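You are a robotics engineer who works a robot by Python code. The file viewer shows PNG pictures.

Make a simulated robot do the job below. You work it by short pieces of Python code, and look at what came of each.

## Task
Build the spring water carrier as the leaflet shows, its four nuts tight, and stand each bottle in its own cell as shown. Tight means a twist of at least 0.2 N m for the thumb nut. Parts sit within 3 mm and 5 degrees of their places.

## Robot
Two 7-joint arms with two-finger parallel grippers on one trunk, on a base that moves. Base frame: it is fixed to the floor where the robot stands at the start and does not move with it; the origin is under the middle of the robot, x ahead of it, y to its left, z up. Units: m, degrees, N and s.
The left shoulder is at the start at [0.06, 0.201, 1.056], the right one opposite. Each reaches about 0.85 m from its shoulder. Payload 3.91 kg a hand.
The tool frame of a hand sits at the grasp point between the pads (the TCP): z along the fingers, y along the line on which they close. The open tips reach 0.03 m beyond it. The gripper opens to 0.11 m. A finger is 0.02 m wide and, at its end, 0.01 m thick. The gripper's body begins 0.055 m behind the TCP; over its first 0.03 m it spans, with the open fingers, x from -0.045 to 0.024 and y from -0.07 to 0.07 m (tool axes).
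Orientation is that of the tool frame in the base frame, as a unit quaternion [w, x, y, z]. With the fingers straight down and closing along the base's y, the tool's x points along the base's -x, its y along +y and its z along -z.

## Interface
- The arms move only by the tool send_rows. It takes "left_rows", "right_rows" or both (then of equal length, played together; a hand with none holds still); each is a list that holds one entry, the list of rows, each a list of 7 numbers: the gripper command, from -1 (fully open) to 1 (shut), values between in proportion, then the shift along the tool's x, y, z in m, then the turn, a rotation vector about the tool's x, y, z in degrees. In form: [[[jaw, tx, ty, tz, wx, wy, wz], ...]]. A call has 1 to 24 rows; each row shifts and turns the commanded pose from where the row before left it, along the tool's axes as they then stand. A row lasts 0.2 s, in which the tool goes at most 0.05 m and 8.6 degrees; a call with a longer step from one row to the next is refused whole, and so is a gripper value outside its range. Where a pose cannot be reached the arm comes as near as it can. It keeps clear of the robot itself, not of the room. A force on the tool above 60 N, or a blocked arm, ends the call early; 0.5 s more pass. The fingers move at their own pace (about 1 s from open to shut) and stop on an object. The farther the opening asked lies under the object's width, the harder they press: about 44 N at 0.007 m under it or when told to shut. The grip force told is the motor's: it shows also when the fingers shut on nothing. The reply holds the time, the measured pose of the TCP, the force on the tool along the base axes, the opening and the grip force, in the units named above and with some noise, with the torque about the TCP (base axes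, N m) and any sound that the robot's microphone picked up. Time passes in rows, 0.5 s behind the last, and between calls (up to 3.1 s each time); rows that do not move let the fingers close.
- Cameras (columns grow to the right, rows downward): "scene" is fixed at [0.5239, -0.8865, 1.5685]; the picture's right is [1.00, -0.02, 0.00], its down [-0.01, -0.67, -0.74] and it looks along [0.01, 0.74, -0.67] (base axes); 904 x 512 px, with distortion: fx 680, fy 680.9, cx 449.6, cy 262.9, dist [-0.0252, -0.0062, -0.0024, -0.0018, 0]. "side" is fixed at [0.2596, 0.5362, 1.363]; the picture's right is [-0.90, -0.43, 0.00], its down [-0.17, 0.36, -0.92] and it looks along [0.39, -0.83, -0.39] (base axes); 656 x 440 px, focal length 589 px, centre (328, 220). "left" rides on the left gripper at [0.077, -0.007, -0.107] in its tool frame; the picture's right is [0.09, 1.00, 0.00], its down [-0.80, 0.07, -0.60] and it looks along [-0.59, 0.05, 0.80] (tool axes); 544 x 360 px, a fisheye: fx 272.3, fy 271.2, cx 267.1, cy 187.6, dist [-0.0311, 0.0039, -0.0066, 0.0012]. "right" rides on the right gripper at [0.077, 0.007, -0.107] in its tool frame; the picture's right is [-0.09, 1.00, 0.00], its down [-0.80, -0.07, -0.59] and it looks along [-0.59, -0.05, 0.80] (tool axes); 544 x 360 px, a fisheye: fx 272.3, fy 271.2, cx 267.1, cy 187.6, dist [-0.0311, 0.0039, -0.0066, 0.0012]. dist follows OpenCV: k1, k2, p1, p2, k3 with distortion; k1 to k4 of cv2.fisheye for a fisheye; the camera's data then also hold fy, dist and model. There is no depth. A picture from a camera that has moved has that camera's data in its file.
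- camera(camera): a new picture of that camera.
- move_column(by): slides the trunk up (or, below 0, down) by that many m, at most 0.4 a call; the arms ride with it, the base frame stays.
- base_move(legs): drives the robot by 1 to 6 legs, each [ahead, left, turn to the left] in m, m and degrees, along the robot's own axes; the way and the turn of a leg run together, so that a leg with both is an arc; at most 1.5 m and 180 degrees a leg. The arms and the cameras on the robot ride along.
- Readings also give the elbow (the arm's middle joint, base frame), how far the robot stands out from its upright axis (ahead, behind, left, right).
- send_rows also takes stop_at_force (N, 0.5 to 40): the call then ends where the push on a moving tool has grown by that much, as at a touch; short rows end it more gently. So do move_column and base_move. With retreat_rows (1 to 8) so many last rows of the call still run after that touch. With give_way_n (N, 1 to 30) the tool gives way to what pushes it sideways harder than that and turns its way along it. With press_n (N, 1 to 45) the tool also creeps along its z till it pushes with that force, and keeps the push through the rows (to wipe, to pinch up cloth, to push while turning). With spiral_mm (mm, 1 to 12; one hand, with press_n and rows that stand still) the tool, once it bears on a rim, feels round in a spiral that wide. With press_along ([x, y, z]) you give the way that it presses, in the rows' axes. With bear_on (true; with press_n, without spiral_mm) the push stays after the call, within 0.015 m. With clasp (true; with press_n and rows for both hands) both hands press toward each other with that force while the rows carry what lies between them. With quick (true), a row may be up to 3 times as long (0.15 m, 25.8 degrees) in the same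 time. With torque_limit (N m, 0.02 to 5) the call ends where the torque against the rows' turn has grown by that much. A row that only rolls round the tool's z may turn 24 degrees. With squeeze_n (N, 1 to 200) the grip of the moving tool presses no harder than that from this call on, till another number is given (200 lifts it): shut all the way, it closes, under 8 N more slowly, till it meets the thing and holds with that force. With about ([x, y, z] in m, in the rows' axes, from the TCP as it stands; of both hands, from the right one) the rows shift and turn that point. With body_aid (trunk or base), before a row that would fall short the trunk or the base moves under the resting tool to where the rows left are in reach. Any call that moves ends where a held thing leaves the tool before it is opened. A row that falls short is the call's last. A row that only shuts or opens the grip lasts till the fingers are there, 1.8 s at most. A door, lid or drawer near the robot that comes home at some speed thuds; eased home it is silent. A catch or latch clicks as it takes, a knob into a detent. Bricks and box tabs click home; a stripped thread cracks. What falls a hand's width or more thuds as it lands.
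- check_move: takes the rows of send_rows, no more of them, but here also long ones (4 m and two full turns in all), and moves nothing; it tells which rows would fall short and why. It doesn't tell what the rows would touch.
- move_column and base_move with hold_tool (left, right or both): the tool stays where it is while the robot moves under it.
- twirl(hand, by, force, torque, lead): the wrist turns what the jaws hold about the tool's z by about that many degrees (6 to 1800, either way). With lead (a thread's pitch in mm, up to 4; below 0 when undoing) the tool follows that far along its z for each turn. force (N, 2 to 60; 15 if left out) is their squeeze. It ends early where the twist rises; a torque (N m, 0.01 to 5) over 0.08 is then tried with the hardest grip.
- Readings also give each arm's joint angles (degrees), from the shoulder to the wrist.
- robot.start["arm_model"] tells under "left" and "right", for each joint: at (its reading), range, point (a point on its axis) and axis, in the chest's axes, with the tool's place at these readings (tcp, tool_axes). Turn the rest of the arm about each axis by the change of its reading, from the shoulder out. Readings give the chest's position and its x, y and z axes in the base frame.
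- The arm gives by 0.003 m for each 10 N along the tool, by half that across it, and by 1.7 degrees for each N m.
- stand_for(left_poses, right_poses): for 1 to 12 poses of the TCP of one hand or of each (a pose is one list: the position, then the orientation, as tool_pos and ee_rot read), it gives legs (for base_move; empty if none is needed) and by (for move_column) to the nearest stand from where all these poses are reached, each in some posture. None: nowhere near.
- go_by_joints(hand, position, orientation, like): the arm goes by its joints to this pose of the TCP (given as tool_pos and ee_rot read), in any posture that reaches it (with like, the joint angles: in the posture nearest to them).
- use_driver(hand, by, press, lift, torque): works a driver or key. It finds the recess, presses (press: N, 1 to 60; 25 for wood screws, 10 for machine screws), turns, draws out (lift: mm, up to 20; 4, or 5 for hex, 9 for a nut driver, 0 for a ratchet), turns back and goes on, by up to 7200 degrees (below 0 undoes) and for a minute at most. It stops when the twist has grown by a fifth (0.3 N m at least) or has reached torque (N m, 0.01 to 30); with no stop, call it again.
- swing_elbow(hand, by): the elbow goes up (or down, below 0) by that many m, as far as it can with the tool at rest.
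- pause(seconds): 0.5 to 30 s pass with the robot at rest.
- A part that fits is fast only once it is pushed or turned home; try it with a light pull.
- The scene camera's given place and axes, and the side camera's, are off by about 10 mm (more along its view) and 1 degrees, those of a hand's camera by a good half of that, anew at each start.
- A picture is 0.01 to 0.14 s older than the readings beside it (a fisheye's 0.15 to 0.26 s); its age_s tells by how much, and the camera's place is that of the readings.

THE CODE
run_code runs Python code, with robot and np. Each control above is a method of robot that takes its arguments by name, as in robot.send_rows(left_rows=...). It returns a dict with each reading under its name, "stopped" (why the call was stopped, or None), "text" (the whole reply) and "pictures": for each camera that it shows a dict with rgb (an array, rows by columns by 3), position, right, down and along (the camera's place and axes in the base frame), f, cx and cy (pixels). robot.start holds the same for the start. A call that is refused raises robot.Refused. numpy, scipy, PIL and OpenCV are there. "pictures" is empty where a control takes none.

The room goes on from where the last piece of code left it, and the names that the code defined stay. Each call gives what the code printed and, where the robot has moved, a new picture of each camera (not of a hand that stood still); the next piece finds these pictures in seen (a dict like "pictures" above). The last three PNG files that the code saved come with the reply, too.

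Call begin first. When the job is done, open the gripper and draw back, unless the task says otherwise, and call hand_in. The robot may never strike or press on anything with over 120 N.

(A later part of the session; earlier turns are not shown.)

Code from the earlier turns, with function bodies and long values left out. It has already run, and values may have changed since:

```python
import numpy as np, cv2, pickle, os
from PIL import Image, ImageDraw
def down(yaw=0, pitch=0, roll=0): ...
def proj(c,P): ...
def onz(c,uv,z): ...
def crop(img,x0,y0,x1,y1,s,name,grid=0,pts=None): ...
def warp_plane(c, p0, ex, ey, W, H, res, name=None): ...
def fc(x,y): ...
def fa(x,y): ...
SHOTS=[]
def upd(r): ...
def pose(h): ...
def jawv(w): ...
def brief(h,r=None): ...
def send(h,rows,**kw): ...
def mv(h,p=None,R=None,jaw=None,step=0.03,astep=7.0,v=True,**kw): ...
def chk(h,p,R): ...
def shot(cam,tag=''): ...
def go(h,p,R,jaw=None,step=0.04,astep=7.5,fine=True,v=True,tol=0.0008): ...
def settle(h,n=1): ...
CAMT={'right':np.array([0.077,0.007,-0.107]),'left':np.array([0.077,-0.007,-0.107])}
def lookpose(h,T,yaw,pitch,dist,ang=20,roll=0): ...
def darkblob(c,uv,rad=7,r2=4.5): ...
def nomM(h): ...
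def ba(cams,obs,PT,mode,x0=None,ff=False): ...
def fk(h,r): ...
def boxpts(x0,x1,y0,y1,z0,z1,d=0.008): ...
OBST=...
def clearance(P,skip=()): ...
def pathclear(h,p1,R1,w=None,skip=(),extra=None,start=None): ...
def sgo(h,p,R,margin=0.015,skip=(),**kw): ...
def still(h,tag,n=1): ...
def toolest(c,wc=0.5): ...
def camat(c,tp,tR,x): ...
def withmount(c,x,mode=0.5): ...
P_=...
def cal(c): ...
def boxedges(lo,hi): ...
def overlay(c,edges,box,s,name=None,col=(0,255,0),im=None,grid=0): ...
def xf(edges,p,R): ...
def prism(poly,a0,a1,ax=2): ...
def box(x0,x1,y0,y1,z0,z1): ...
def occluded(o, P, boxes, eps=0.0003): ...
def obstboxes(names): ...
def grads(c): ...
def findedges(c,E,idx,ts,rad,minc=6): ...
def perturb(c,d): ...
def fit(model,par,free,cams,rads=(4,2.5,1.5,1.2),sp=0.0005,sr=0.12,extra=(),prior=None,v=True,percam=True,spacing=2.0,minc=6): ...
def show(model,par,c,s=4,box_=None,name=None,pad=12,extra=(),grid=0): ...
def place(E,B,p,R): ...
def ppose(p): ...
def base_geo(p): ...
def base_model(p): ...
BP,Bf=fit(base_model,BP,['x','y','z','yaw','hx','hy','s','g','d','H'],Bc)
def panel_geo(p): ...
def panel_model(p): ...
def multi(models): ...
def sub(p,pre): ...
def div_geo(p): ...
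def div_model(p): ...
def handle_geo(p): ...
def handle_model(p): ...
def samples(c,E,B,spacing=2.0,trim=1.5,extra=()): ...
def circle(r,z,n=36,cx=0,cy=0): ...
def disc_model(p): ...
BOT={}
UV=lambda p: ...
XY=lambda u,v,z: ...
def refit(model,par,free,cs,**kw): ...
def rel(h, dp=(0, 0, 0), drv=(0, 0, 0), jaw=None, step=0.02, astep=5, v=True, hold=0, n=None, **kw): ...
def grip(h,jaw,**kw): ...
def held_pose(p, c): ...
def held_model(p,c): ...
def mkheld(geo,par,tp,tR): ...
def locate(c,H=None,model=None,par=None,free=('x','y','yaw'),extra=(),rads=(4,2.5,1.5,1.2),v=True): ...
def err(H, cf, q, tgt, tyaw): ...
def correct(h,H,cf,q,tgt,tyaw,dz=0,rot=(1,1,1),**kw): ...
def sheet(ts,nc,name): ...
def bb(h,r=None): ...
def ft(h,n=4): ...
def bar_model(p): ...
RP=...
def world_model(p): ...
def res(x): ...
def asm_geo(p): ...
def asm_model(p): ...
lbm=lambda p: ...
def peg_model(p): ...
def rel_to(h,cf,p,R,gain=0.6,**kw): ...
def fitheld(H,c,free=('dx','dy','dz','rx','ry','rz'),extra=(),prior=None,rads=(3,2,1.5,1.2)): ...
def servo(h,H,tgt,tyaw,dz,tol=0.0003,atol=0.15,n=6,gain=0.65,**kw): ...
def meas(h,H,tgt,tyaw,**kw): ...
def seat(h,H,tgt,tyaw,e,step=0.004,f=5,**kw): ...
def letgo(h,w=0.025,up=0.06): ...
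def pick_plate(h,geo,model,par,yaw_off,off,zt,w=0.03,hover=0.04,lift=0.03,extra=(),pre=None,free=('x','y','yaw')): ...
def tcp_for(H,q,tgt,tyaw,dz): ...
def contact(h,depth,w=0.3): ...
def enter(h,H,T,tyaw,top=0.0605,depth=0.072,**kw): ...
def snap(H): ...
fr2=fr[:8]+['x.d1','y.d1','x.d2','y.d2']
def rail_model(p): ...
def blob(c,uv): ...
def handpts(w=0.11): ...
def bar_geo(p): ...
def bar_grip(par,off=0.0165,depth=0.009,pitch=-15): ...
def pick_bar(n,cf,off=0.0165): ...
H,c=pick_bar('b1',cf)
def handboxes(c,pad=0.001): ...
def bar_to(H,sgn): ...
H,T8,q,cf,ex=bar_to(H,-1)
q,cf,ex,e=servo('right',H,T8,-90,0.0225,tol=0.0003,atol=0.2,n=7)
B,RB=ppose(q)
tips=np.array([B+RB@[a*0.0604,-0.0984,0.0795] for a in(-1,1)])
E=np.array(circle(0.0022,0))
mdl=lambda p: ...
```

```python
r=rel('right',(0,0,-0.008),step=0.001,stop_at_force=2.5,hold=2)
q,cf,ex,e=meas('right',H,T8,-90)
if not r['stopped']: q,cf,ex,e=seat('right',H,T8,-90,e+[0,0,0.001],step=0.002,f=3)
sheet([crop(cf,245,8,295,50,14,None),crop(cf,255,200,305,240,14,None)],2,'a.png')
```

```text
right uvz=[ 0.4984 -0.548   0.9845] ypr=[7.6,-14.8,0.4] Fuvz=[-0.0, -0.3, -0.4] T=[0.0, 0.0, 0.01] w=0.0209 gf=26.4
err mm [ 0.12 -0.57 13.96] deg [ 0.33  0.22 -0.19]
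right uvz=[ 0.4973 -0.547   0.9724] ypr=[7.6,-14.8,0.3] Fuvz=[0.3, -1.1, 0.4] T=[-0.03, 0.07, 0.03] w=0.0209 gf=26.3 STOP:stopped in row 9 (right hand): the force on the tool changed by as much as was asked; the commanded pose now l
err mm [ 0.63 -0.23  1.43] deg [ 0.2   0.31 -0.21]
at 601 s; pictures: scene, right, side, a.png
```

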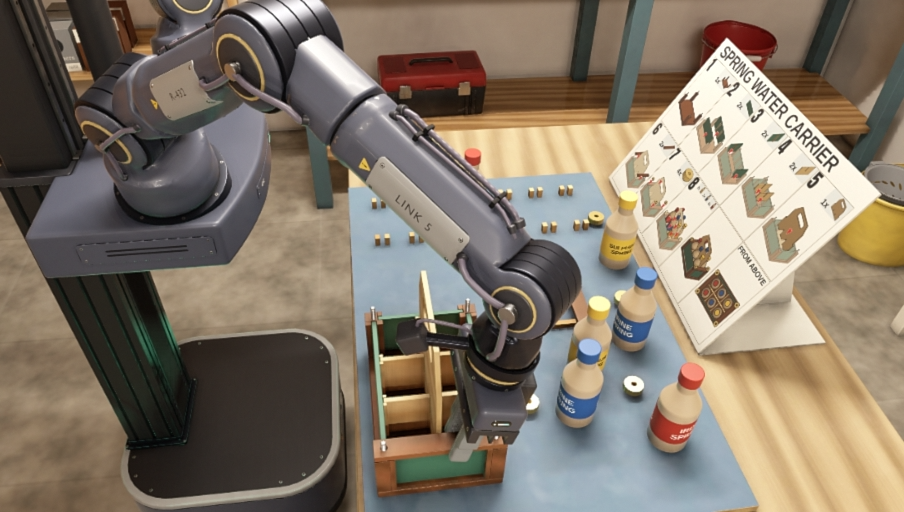

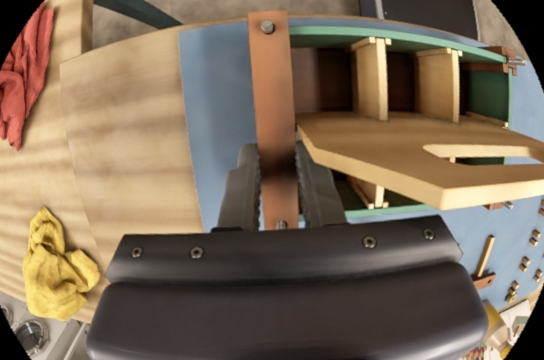

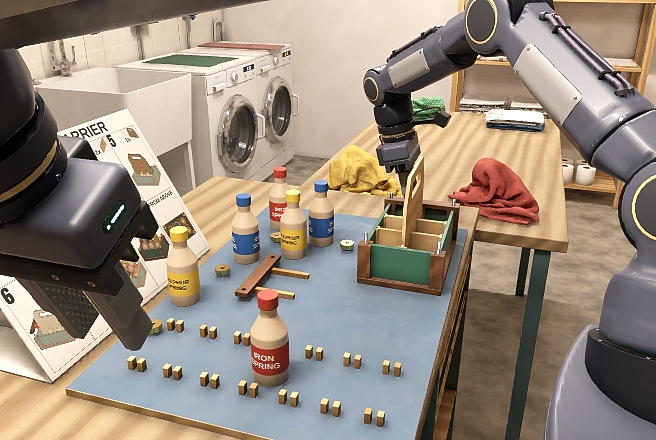

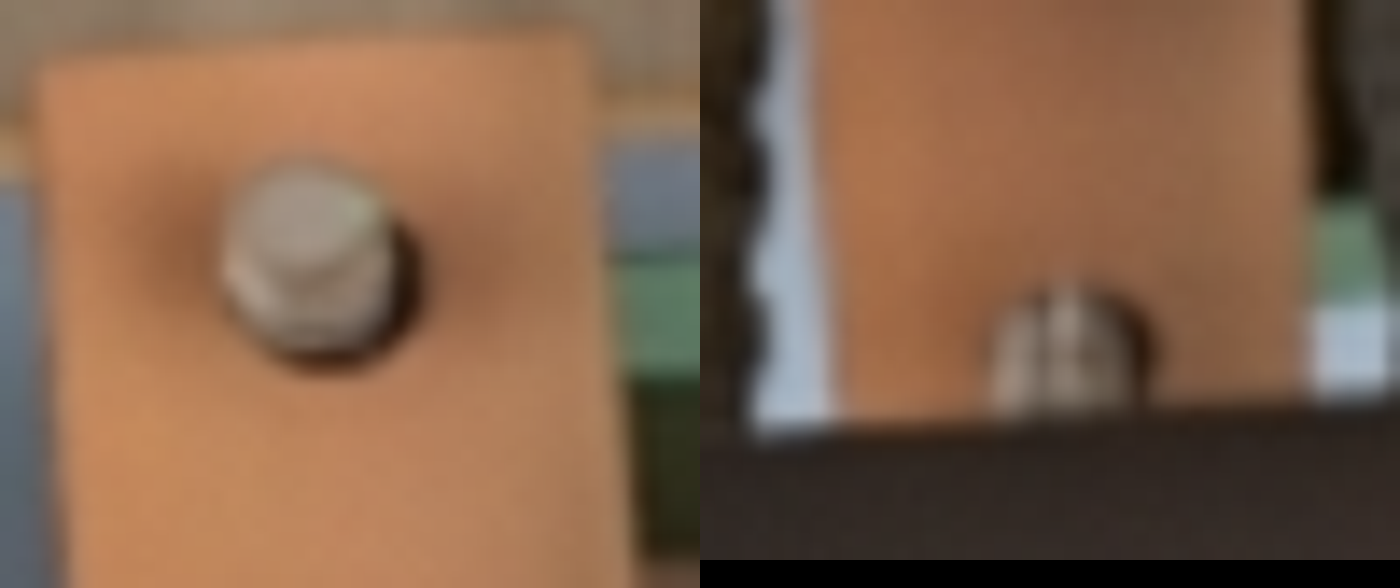

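```python
rel('right',(0,-0.0004,-0.0012),hold=2); contact('right',0.03)
rel('right',(0,0,0.0008),hold=1,v=False)
grip('right',jawv(0.03))
r=rel('right',(0.006,0,0.025),step=0.005,stop_at_force=4,hold=1)
r=rel('right',(0.02,-0.02,0.05),step=0.01,stop_at_force=4,hold=2)
BAR={**sub(RP,'b1'),'full':True,'T':0.007}
BP['_parts']['r1']=(bar_geo,BAR,(0,-0.0984,0.0675),-90)
c=cal(still('right','after')); cs=shot('scene')
q,(cf,)=fit(asm_model,{**BP,'x.r1':0,'y.r1':0,'z.r1':0},['x','y','yaw','x.r1','y.r1','z.r1'],[c],rads=(3,2,1.5,1.2))
sheet([show(asm_model,q,cf,3,(200,0,500,250)),crop(cs,355,400,525,510,5.5,None)],2,'a.png')
```

```text
right uvz=[ 0.4976 -0.5468  0.9724] ypr=[7.6,-14.8,0.3] Fuvz=[-0.3, 1.1, 2.7] T=[0.02, 0.01, -0.03] w=0.0209 gf=25.6
F [-0.21  0.72  2.58] T [0.002 0.012 0.015] z 0.9724
   contact at du=-0.002 dv=-0.007
right uvz=[ 0.4976 -0.5474  0.9723] ypr=[7.5,-15.0,0.4] Fuvz=[-0.1, 0.1, 1.1] T=[0.02, -0.0, -0.01] w=0.03 gf=0.1
right uvz=[ 0.5023 -0.5473  0.9974] ypr=[7.5,-15.0,0.4] Fuvz=[0.4, 0.8, -0.4] T=[0.05, -0.01, 0.0] w=0.03 gf=0.1
right uvz=[ 0.5222 -0.5673  1.0467] ypr=[7.5,-15.0,0.4] Fuvz=[-0.1, -0.0, 0.0] T=[0.03, -0.0, 0.01] w=0.03 gf=0.0
n 1244 med|r| 0.32 x=0.5244(0.0006) y=-0.3864(0.0006) yaw=7.10(0.13) x.r1=0.0005(0.0003) y.r1=-0.0006(0.0002) z.r1=-0.0003(0.0008)
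at 610 s; pictures: scene, right, side, a.png
```

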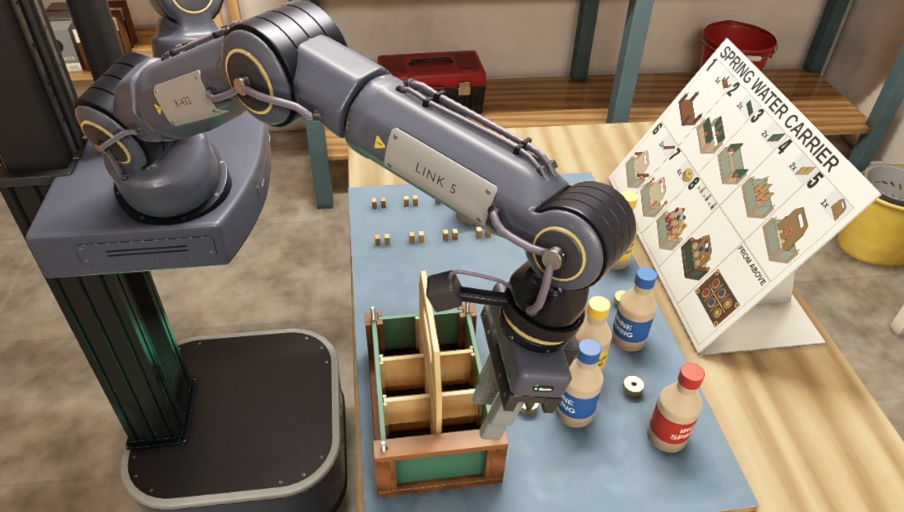

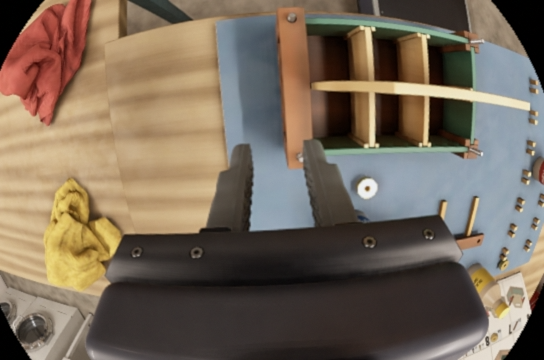

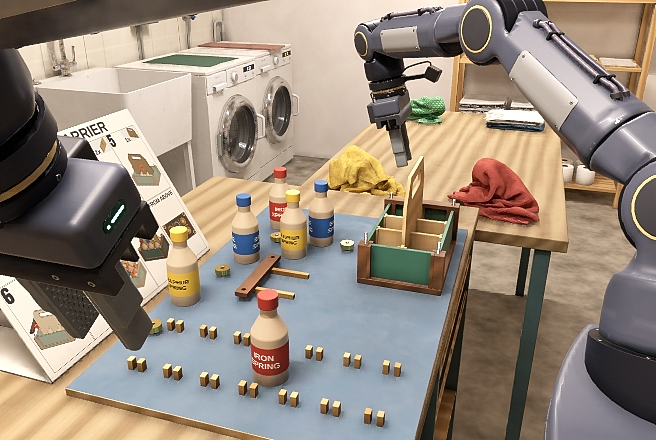

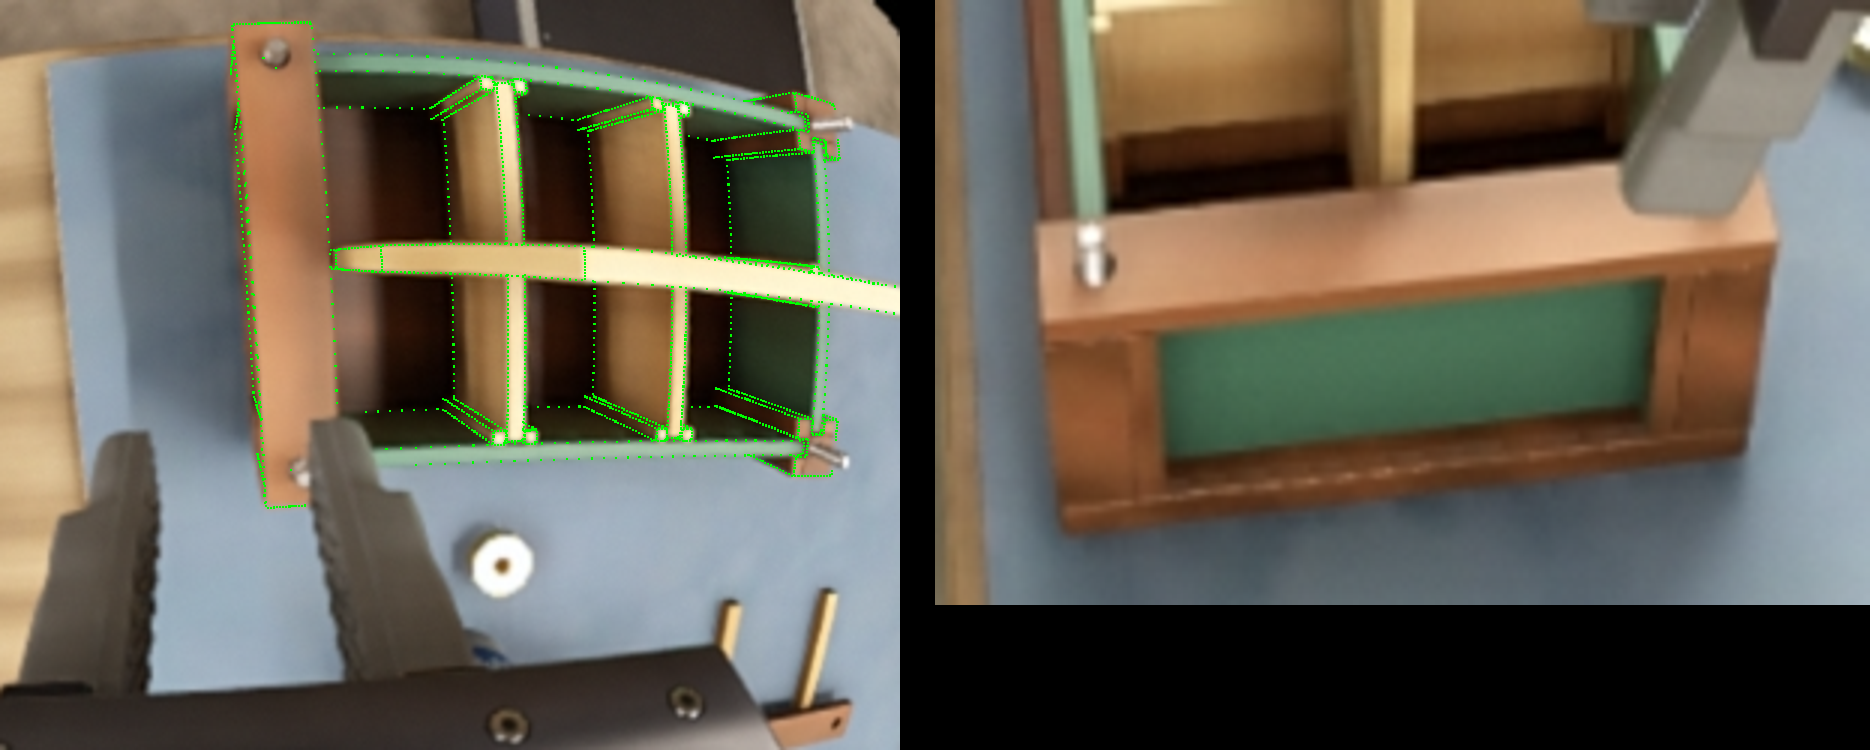

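```python
for n in BOT: OBST[n]=(BOT[n]['x'],BOT[n]['y'],7,0.023,0.023,0.955); OBST[n+'s']=(BOT[n]['x'],BOT[n]['y'],7,0.019,0.019,0.97)
B2=sub(RP,'b2'); G,GR=bar_grip(B2,0.0175)
rel('right',(0,0,0.08),step=0.025,jaw=jawv(0.04))
assert sgo('right',XY(0.62,-0.33,1.12),down(50,-15))
assert sgo('right',G+[0,0,0.14],GR)
assert sgo('right',G+[0,0,0.035],GR,margin=0.005,step=0.015)
c=cal(still('right','bar'))
B2,(cf,)=fit(bar_model,B2,['x','y','yaw'],[c],rads=(2,1.5,1.2)); RP.update({k+'.b2':B2[k] for k in('x','y','yaw')})
H,c=pick_bar('b2',cf,0.0175); OBST['bars']=(*XY(0.675,-0.295,0)[:2],7,0.05,0.04,0.883)
H,T9,q,cf,ex=bar_to(H,1)
sheet([show(asm_model,q,cf,3,(50,0,350,250),extra=ex),show(held_model,H,cf,4,(180,0,380,240))],2,'a.png')
```

```text
right uvz=[ 0.5221 -0.5685  1.1277] ypr=[7.5,-15.0,0.4] Fuvz=[0.1, -0.1, 0.2] T=[-0.01, -0.03, 0.0] w=0.0398 gf=0.2
right p=[ 0.6575 -0.2502  1.1184] ypr=[50.0,-15.3,-0.4] F=[0.6, -0.5, -0.8] T=[0.0, 0.01, -0.04] w=0.0398 gf=0.1
right p=[ 0.7297 -0.1832  1.0484] ypr=[97.3,-14.9,-0.1] F=[-0.3, -0.4, 0.3] T=[-0.03, 0.02, 0.01] w=0.0398 gf=0.1
right p=[ 0.7334 -0.1812  0.9439] ypr=[96.9,-15.0,0.1] F=[0.0, 0.6, -0.5] T=[0.0, 0.02, 0.0] w=0.0398 gf=0.0
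n 138 med|r| 0.28 x=0.7349(0.0005) y=-0.2072(0.0005) yaw=7.06(0.17)
   move [ -1.4  -1.2 -35.5] [-0.1  -0.14  0.25]
right uvz=[ 0.7029 -0.271   0.908 ] ypr=[96.9,-15.0,0.1] Fuvz=[-0.1, 0.4, -0.4] T=[0.04, 0.02, 0.0] w=0.0398 gf=0.2
n 115 med|r| 0.33 x=0.7345(0.0004) y=-0.2071(0.0004) yaw=7.07(0.11)
[ 0.0185 -0.0005  0.025 ]
right uvz=[ 0.7031 -0.2707  0.908 ] ypr=[96.9,-15.0,0.1] Fuvz=[0.0, 0.0, 0.3] T=[0.01, -0.03, 0.01] w=0.0212 gf=25.9
right uvz=[ 0.7047 -0.2703  0.9375] ypr=[96.9,-15.0,0.1] Fuvz=[-0.3, 0.2, -0.0] T=[-0.01, -0.01, -0.03] w=0.0207 gf=25.7
n 105 med|r| 0.19 dx=-0.0004(0.0001) dy=0.0005(0.0004) dz=-0.0000(0.0005) rx=-0.45(0.79) ry=0.02(0.50) rz=0.17(0.12)
right p=[ 0.7307 -0.1849  1.1212] ypr=[96.9,-15.0,0.1] F=[-0.4, -0.1, -0.3] T=[-0.02, 0.01, 0.0] w=0.0207 gf=25.9
right p=[ 0.5934 -0.2294  1.1286] ypr=[7.3,-14.7,0.4] F=[0.3, 0.9, 0.3] T=[0.01, -0.02, 0.0] w=0.0207 gf=26.0
right p=[ 0.5351 -0.2776  1.131 ] ypr=[6.5,-15.0,-0.1] F=[-0.4, 0.4, -0.6] T=[0.02, 0.01, -0.02] w=0.0207 gf=25.6
clear (0.0039, 'h1') (0.0029, 'h1') (0.0029, 'h1')
right uvz=[ 0.4973 -0.343   1.0026] ypr=[6.6,-15.0,-0.2] Fuvz=[0.1, 0.2, -0.1] T=[0.0, 0.02, 0.04] w=0.0207 gf=26.1
n 105 med|r| 0.19 dx=-0.0004(0.0001) dy=0.0008(0.0002) dz=-0.0003(0.0005) rx=-0.49(0.46) ry=0.02(0.30) rz=0.08(0.13)
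n 1182 med|r| 0.32 x=0.5251(0.0006) y=-0.3880(0.0005) yaw=7.08(0.13)
err mm [ 0.2   8.57 32.56] deg [ 0.27  0.51 -0.31]
at 641 s; pictures: scene, right, side, a.png
```

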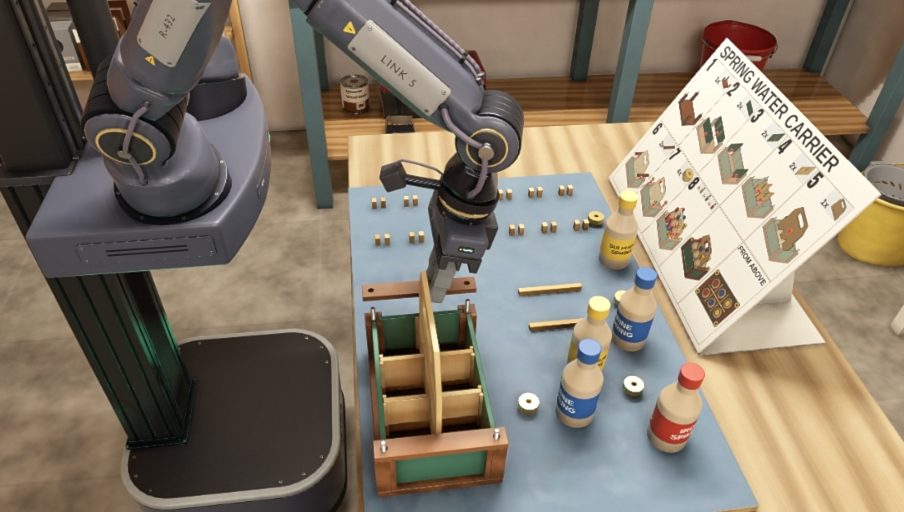

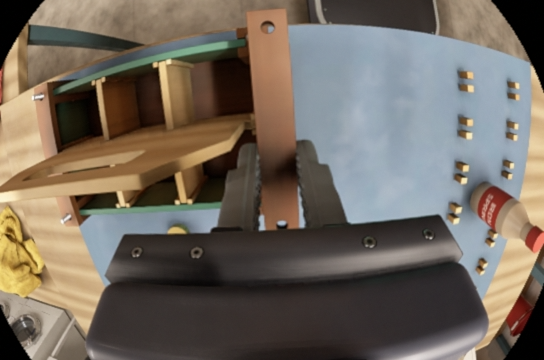

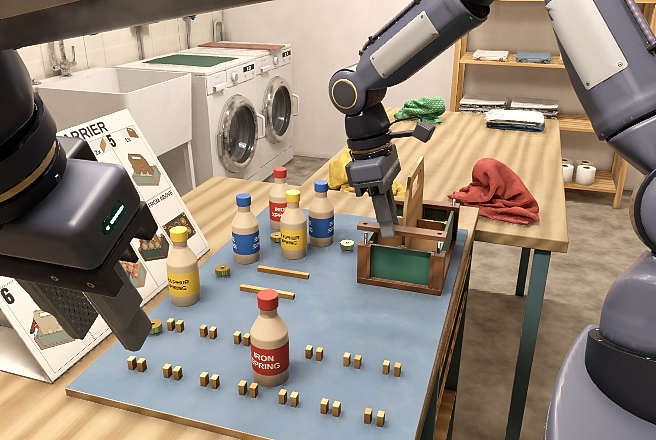

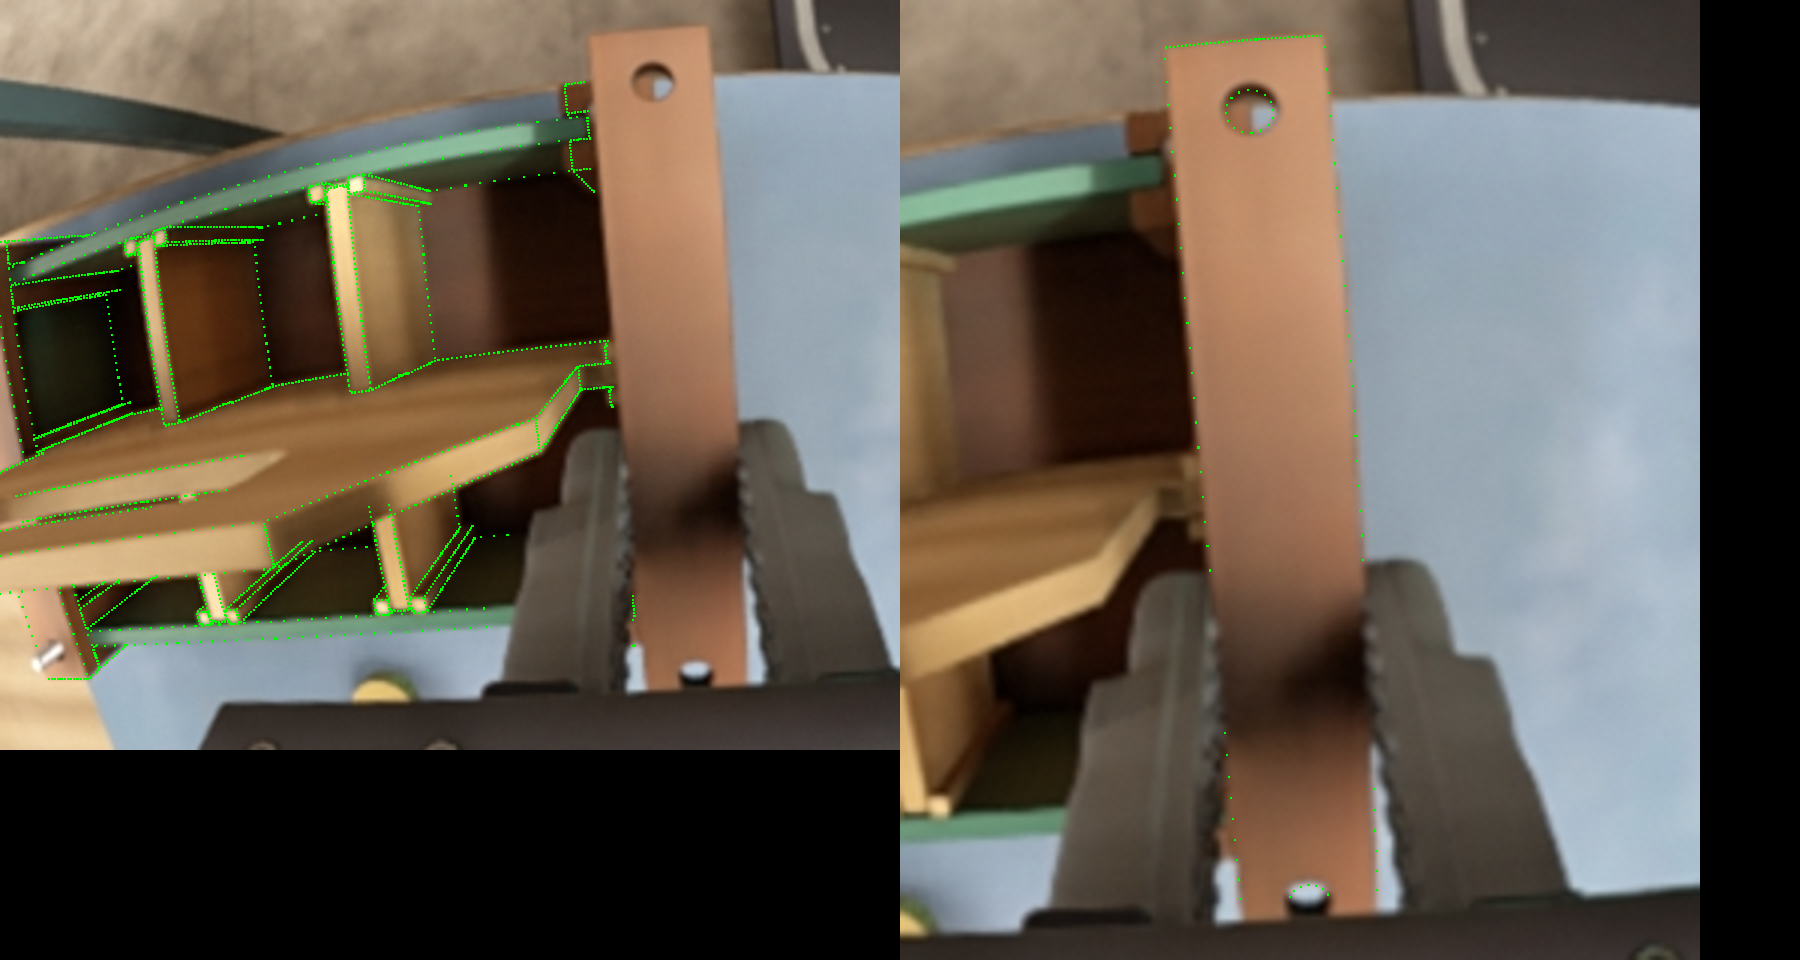

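```python
recent=[cal(s) for s in SHOTS if s['cam']=='right' and s['tag']=='after'][-2:]
fr3=fr2+['x.h','y.h','ry.h','x.r1','y.r1']
for k in fr3: BP.setdefault(k,0)
cnow=cal(SHOTS[-1])
q,cfs=fit(asm_model,dict(BP),['x','y','yaw']+fr3,recent+[cnow],rads=(2.5,2,1.5,1.2),extra=ex,prior={k:0.0007 for k in fr3 if k!='ry.h'})
BP.update({k:q[k] for k in fr3})
T9=(0,0.0982,0.0665)
q,cf,ex,e=servo('right',H,T9,-90,0.0225,tol=0.0003,atol=0.25,n=6)
B,RB=ppose(q); tips=np.array([B+RB@[a*0.0604,0.0984,0.0795] for a in(-1,1)])
E=np.array(circle(0.0022,0)); mdl=lambda p:(np.concatenate([E+t for t in tips]),[])
sheet([show(mdl,{},cf,14,(245,8,295,50)),crop(cf,255,200,305,240,14,None,pts=proj(cf,tips))],2,'a.png')
```

```text
n 3240 med|r| 0.29 x=0.5249(0.0003) y=-0.3881(0.0003) yaw=7.15(0.07) x.w1=0.0007(0.0001) y.w1=0.0001(0.0002) x.w2=-0.0001(0.0002) y.w2=-0.0000(0.0002) x.e1=-0.0001(0.0002) y.e1=0.0003(0.0007) x.e2=0.0008(0.0003) y.e2=-0.0004(0.0002) x.d1=0.0000(0.0003) y.d1=0.0004(0.0001) x.d2=0.0000(0.0004) y.d2=0.0010(0.0002) x.h=-0.0005(0.0002) y.h=0.0015(0.0002) ry.h=0.12(0.08) x.r1=0.0002(0.0003) y.r1=0.0002(0.0002)
err mm [ 0.27  9.73 32.27] deg [ 0.07  0.47 -0.41]
err mm [ 0.48 -0.13 22.73] deg [0.1  0.51 0.13]
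err mm [ 0.12 -0.02 22.22] deg [0.04 0.07 0.13]
at 644 s; pictures: scene, right, side, a.png
```

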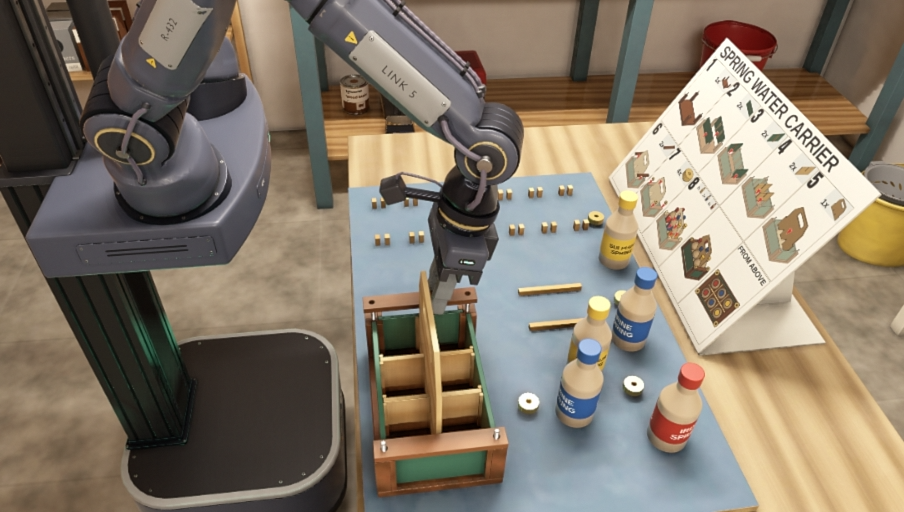

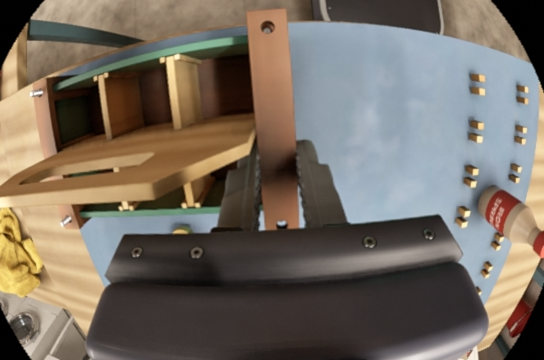

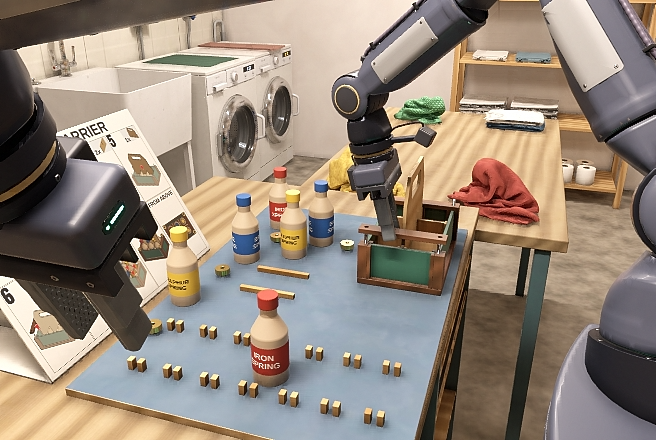

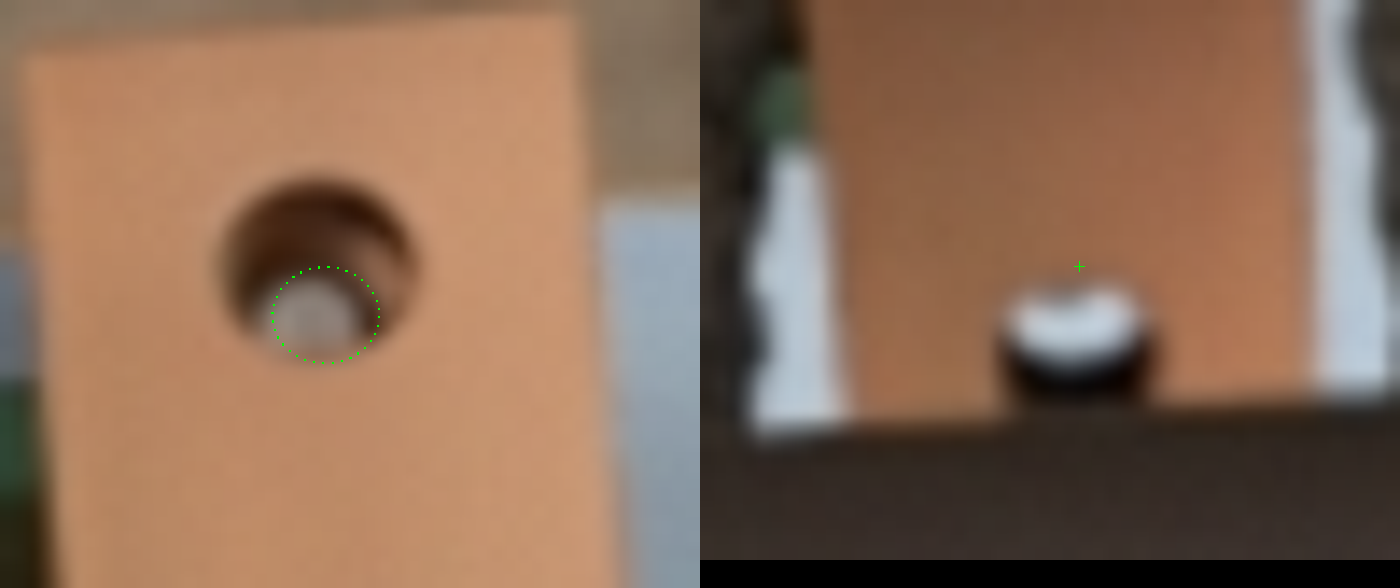

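```python
rel('right',(0,-0.0004,-0.001),hold=1,v=False)
r=rel('right',(0,0,-0.007),step=0.001,stop_at_force=2.5,hold=2)
q,cf,ex,e=meas('right',H,T9,-90)
if not r['stopped']: q,cf,ex,e=seat('right',H,T9,-90,e+[0,0,0.001],step=0.002,f=3)
sheet([crop(cf,245,8,295,50,14,None),crop(cf,255,200,305,240,14,None)],2,'a.png')
```

```text
right uvz=[ 0.4975 -0.3506  0.9853] ypr=[7.1,-14.4,-0.1] Fuvz=[0.1, -0.1, 0.2] T=[-0.0, -0.02, 0.02] w=0.0207 gf=25.2
err mm [-0.15  0.34 14.82] deg [0.07 0.08 0.14]
right uvz=[ 0.497  -0.3517  0.9719] ypr=[7.3,-14.7,0.0] Fuvz=[-0.8, 0.8, 0.6] T=[0.02, 0.02, 0.02] w=0.0207 gf=25.8 STOP:stopped in row 9 (right hand): the force on the tool changed by as much as was asked; the commanded pose now l
err mm [0.21 0.15 1.33] deg [0.06 0.38 0.15]
at 650 s; pictures: scene, right, side, a.png
```

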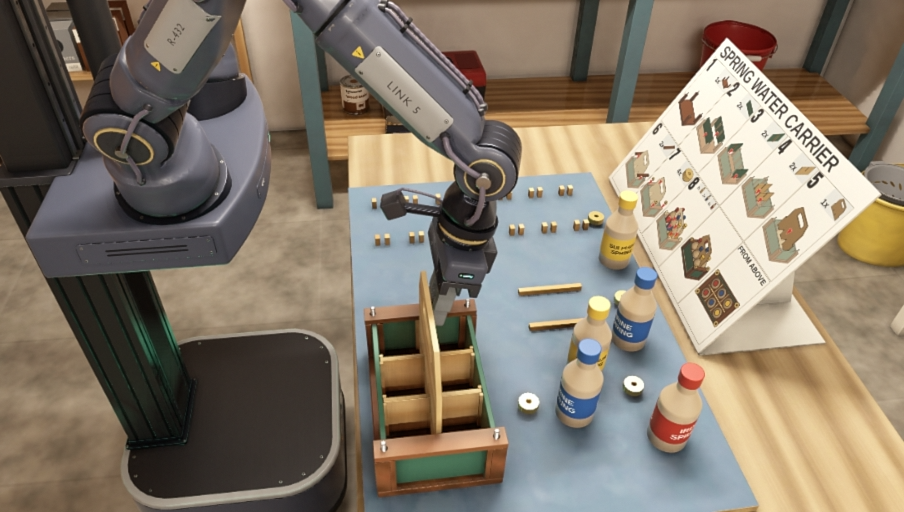

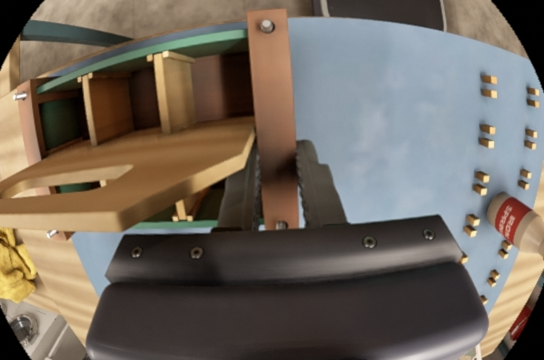

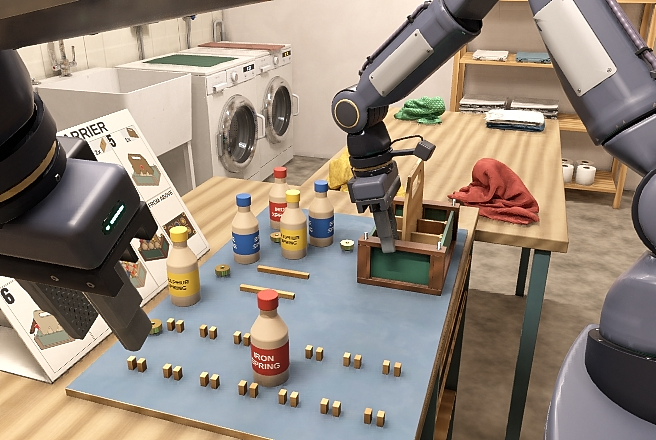

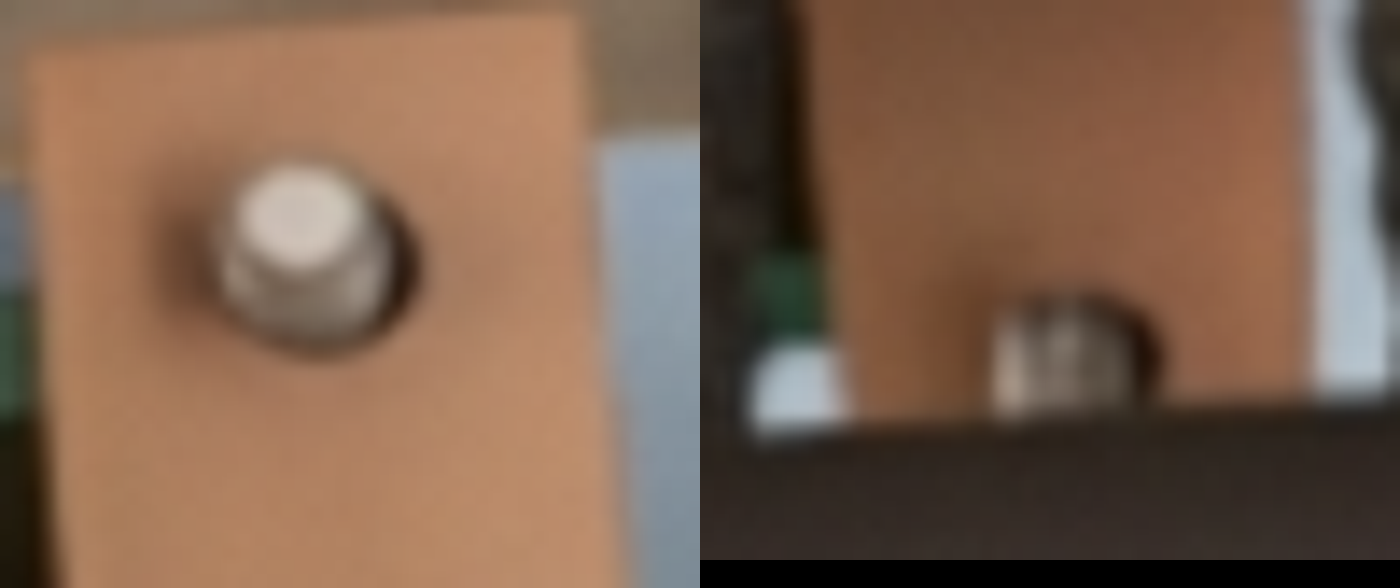

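```python
grip('right',jawv(0.03))
r=rel('right',(0.006,0,0.025),step=0.005,stop_at_force=4,hold=1)
r=rel('right',(0.02,0.02,0.05),step=0.01,stop_at_force=4,hold=2)
BP['_parts']['r2']=(bar_geo,BAR,(0,0.0984,0.0675),-90)
c=cal(still('right','after'))
assert sgo('right',XY(0.55,-0.22,1.10),down(7,0),jaw=jawv(0.034))
# left camera looks level toward -v at the right hand
Rl=down(-83,70); camp=XY(0.55,0.09,1.20); pl=camp-Rl@CAMT['left']; print(UV(pl))
assert sgo('left',pl,Rl,jaw=-1)
HV=[]
for y in (7,97,-83+180+80):
    go('right',XY(0.55,-0.22,1.10),down(y,0)); cr=cal(still('right','hv')); cl=cal(still('left','hv')); HV.append((cr,cl))
o=[]
for cr,cl in HV:
    # picture on the plane through the tool axis, facing the camera; 0.4 mm per px
    w=warp_plane(cl,cr['ep']+XY(0.13,0,0.25),XY(-1,0,0),[0,0,-1],650,725,0.0004); im=Image.fromarray(w); d=ImageDraw.Draw(im)
    for a in range(-12,13,2):
        X=(0.13-a/100)/0.0004; d.line([X,0,X,10],fill=(255,0,255)); d.text((X,12),str(a),fill=(255,0,255))
        for b in range(-2,25,2): Y=(0.25-b/100)/0.0004; d.ellipse([X-1,Y-1,X+1,Y+1],fill=(0,255,0))
    for b in range(-2,25,2): Y=(0.25-b/100)/0.0004; d.text((2,Y-5),str(b),fill=(255,0,255))
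    o.append(im)
sheet(o,3,'a.png')
```

```text
right uvz=[ 0.4969 -0.3518  0.9716] ypr=[7.3,-14.5,-0.2] Fuvz=[-0.1, 0.1, 0.3] T=[0.01, -0.02, 0.04] w=0.03 gf=0.1
right uvz=[ 0.5024 -0.3511  0.9958] ypr=[7.3,-14.5,-0.2] Fuvz=[-0.5, -0.8, -0.3] T=[0.03, 0.03, 0.04] w=0.03 gf=0.2
right uvz=[ 0.5246 -0.331   1.0458] ypr=[7.3,-14.4,-0.2] Fuvz=[-0.1, -0.1, 0.4] T=[0.01, -0.01, 0.0] w=0.03 gf=0.0
right p=[ 0.5718 -0.1491  1.0999] ypr=[6.9,-0.0,0.0] F=[-0.4, 0.6, -0.4] T=[0.01, -0.01, -0.03] w=0.0338 gf=0.1
[ 0.557  -0.0369  1.2358]
left p=[0.5546 0.0315 1.2379] ypr=[-83.6,70.1,0.1] F=[1.3, -0.3, -0.2] T=[-0.01, -0.07, 0.01] w=0.1099 gf=0.0
right p=[ 0.5731 -0.1525  1.0995] ypr=[6.9,-0.0,0.0] F=[0.9, -0.7, 0.6] T=[0.0, 0.02, -0.01] w=0.0338 gf=0.1
right p=[ 0.5732 -0.1513  1.0999] ypr=[96.6,0.1,-0.1] F=[0.6, 0.5, -0.4] T=[-0.02, 0.02, 0.01] w=0.0338 gf=0.1
right p=[ 0.5736 -0.1528  1.1015] ypr=[177.0,-0.2,-0.0] F=[-0.2, 0.7, 0.7] T=[0.03, -0.03, -0.01] w=0.0338 gf=0.0
at 671 s; pictures: scene, right, left, side, a.png
```

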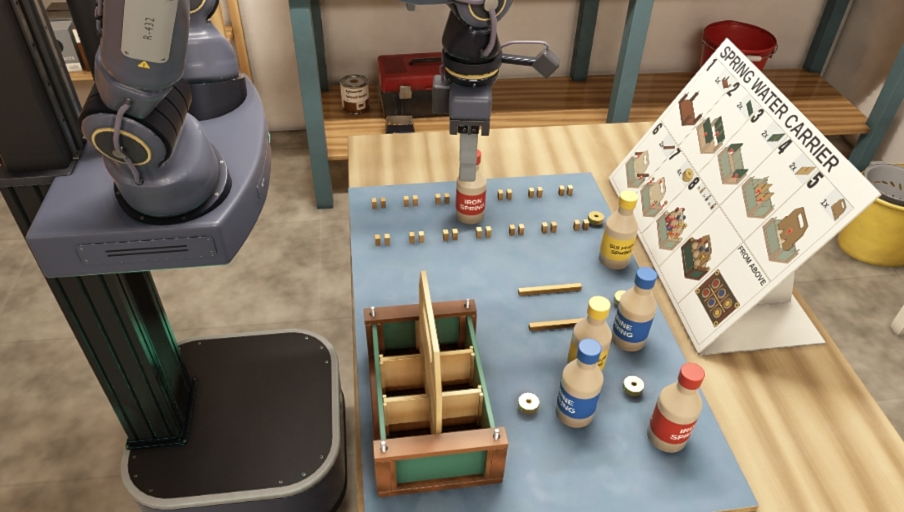

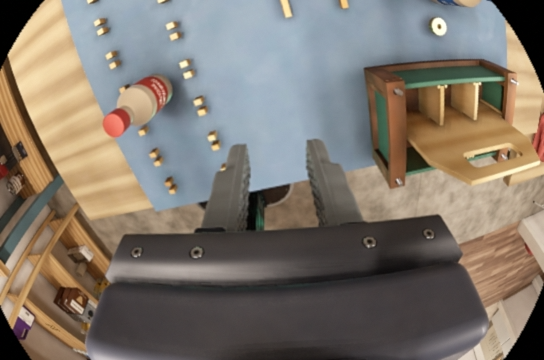

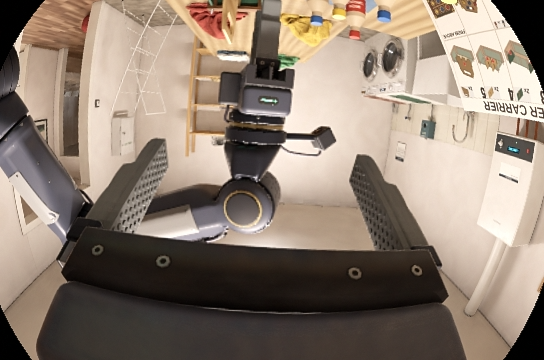

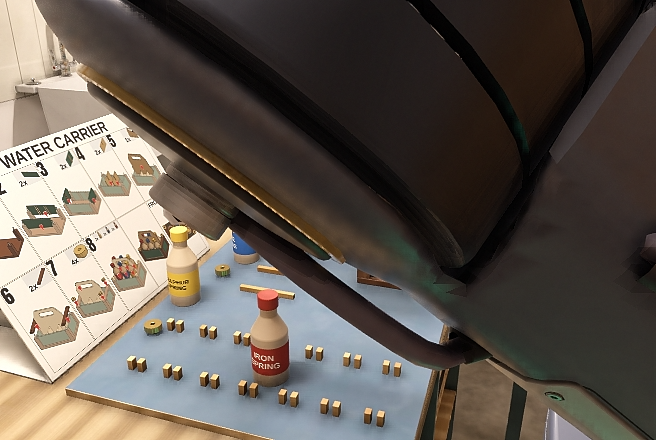

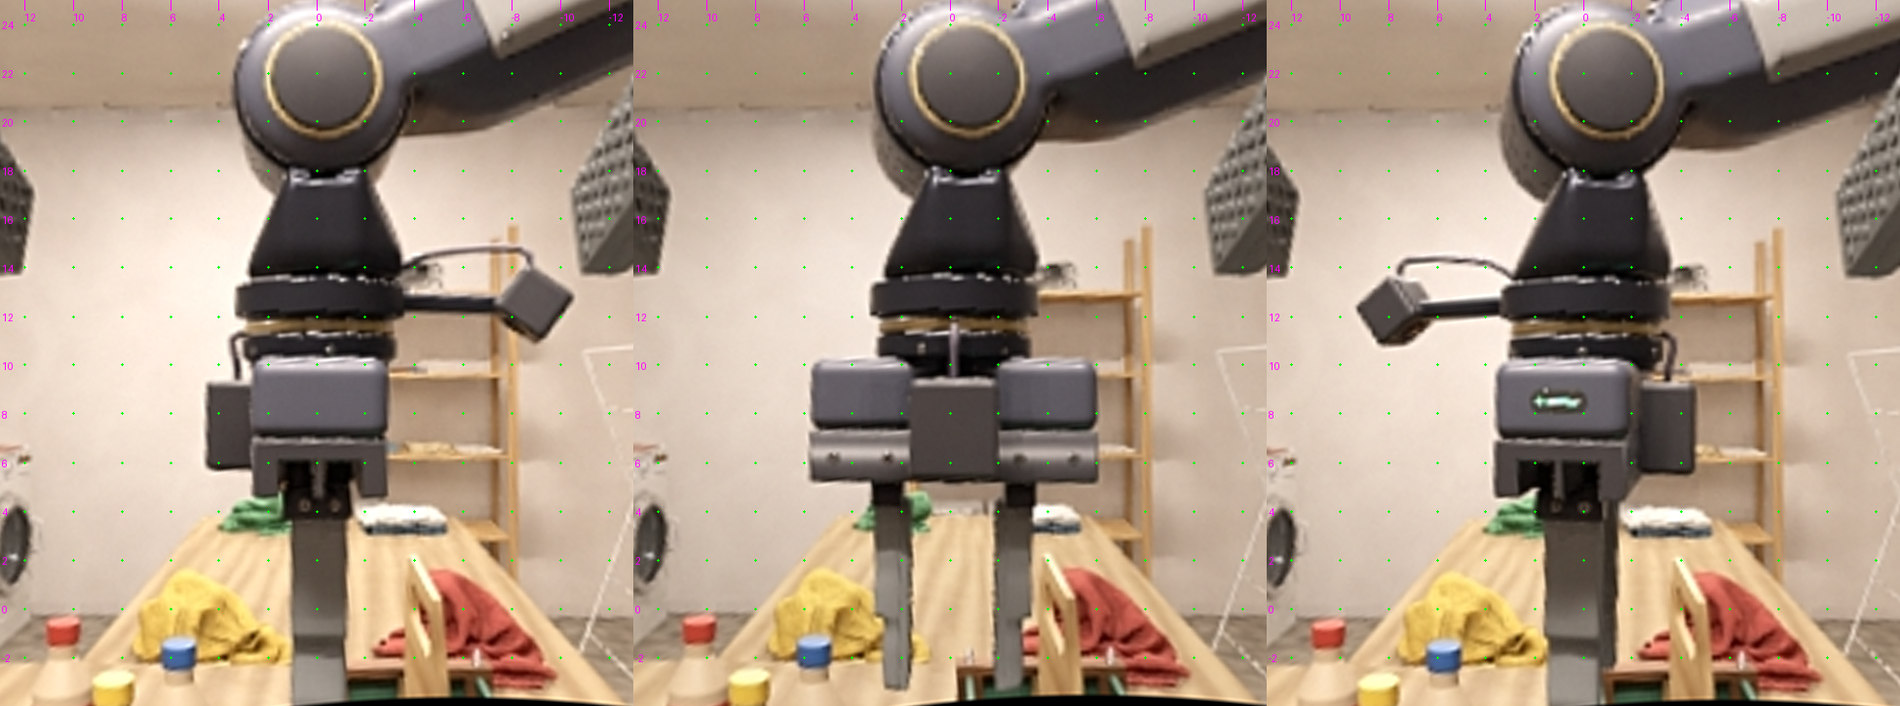

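```python
def handpts(w=0.11):
    L=[]
    for s in(-1,1):
        a=boxpts(-.01,.01,w/2,w/2+.0105,0.008,.03,.004); b=boxpts(-.0105,.0105,w/2,w/2+.016,-.058,0.008,.005)
        for q in(a,b): L.append(q*[1,s,1])
    a=np.linspace(0,2*np.pi,24,endpoint=False)
    L+=[boxpts(-.024,.024,-.0555,.0555,-.104,-.055,.005),boxpts(-.045,-.024,-.017,.017,-.096,-.057,.005),boxpts(.07,.107,-.017,.017,-.143,-.106,.006),boxpts(.03,.075,-.008,.008,-.132,-.118,.008)]
    L+=[np.stack([.036*np.cos(a),.036*np.sin(a),0*a+z],1) for z in np.arange(-.25,-.10,.01)]
    return np.vstack(L)
sgo('left',XY(0.45,0.20,1.20),down(-83,30))
go('right',XY(0.55,-0.22,1.10),down(97,0))
cl=cal([s for s in SHOTS if s['cam']=='left' and s['tag']=='g'][-1]); b=np.array([BOT['red1']['x'],BOT['red1']['y'],0.872])
n=b-cl['position']; n[2]=0; n/=np.linalg.norm(n); ex_=np.array([n[1],-n[0],0])
w=warp_plane(cl,b-0.04*ex_+[0,0,0.14],ex_,[0,0,-1],400,750,0.0002); im=Image.fromarray(w); d=ImageDraw.Draw(im)
for a in range(-3,4):
    for z in range(0,14): X=(0.04+a/100)/0.0002;Y=(0.14-z/100)/0.0002; d.ellipse([X-1,Y-1,X+1,Y+1],fill=(0,255,0)); d.text((2,Y-5),str(z),fill=(255,0,255))
NUT={}
c2=cal([s for s in SHOTS if s['tag']=='hd'][1]); P_['n4']=onz(c2,(180+(1098-800)/4,40+315/4),0.8857)
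for n in('n1','n2','n3','n4'):
    p0=P_[n]; vs=[cal(s) for s in SHOTS if s['cam']=='right' and s['tag'] in('cal','base','hd','bar','pan') and np.linalg.norm(s['position']-p0)<0.34]
    keep=[]
    for s in vs:
        uv=proj(s,p0)[0]; dd=darkblob(s,uv,rad=3)
        if dd is not None and dd[1]<-12 and not occluded(s['position'],p0[None],handboxes(s))[0]: keep.append(s)
    NUT[n],_=fit(disc_model,dict(x=p0[0],y=p0[1],z=p0[2],yaw=0,r=.0125),['x','y','z','r'],keep,rads=(2,1.5)); print(n,len(keep),UV([NUT[n][k] for k in'xyz']))
cb=cal([s for s in SHOTS if s['tag']=='bar'][0])
sheet([im,crop(cb,95,108,143,156,14,None),crop(shot('side'),135,310,175,345,16,None)],3,'a.png')
```

```text
left p=[0.4242 0.253  1.1979] ypr=[-82.6,30.1,0.0] F=[-0.2, 0.1, -0.1] T=[0.01, -0.02, 0.0] w=0.1099 gf=0.1
right p=[ 0.5703 -0.1498  1.0989] ypr=[97.0,-0.1,0.2] F=[-0.1, 0.7, -0.8] T=[0.0, -0.01, -0.02] w=0.0338 gf=0.0
n 601 med|r| 0.12 x=0.6475(0.0002) y=-0.3836(0.0002) z=0.8860(0.0004) r=0.0128(0.0001)
n1 18 [ 0.5959 -0.4597  0.886 ]
n 252 med|r| 0.11 x=0.8032(0.0006) y=-0.1995(0.0003) z=0.8870(0.0011) r=0.0127(0.0001)
n2 7 [ 0.7729 -0.2959  0.887 ]
n 144 med|r| 0.12 x=0.7844(0.0007) y=-0.3579(0.0005) z=0.8879(0.0015) r=0.0127(0.0001)
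n3 4 [ 0.7349 -0.4508  0.8879]
n 144 med|r| 0.12 x=0.7970(0.0007) y=-0.0130(0.0042) z=0.8904(0.0115) r=0.0129(0.0005)
n4 4 [ 0.7894 -0.1101  0.8904]
at 677 s; pictures: scene, right, left, side, a.png
```

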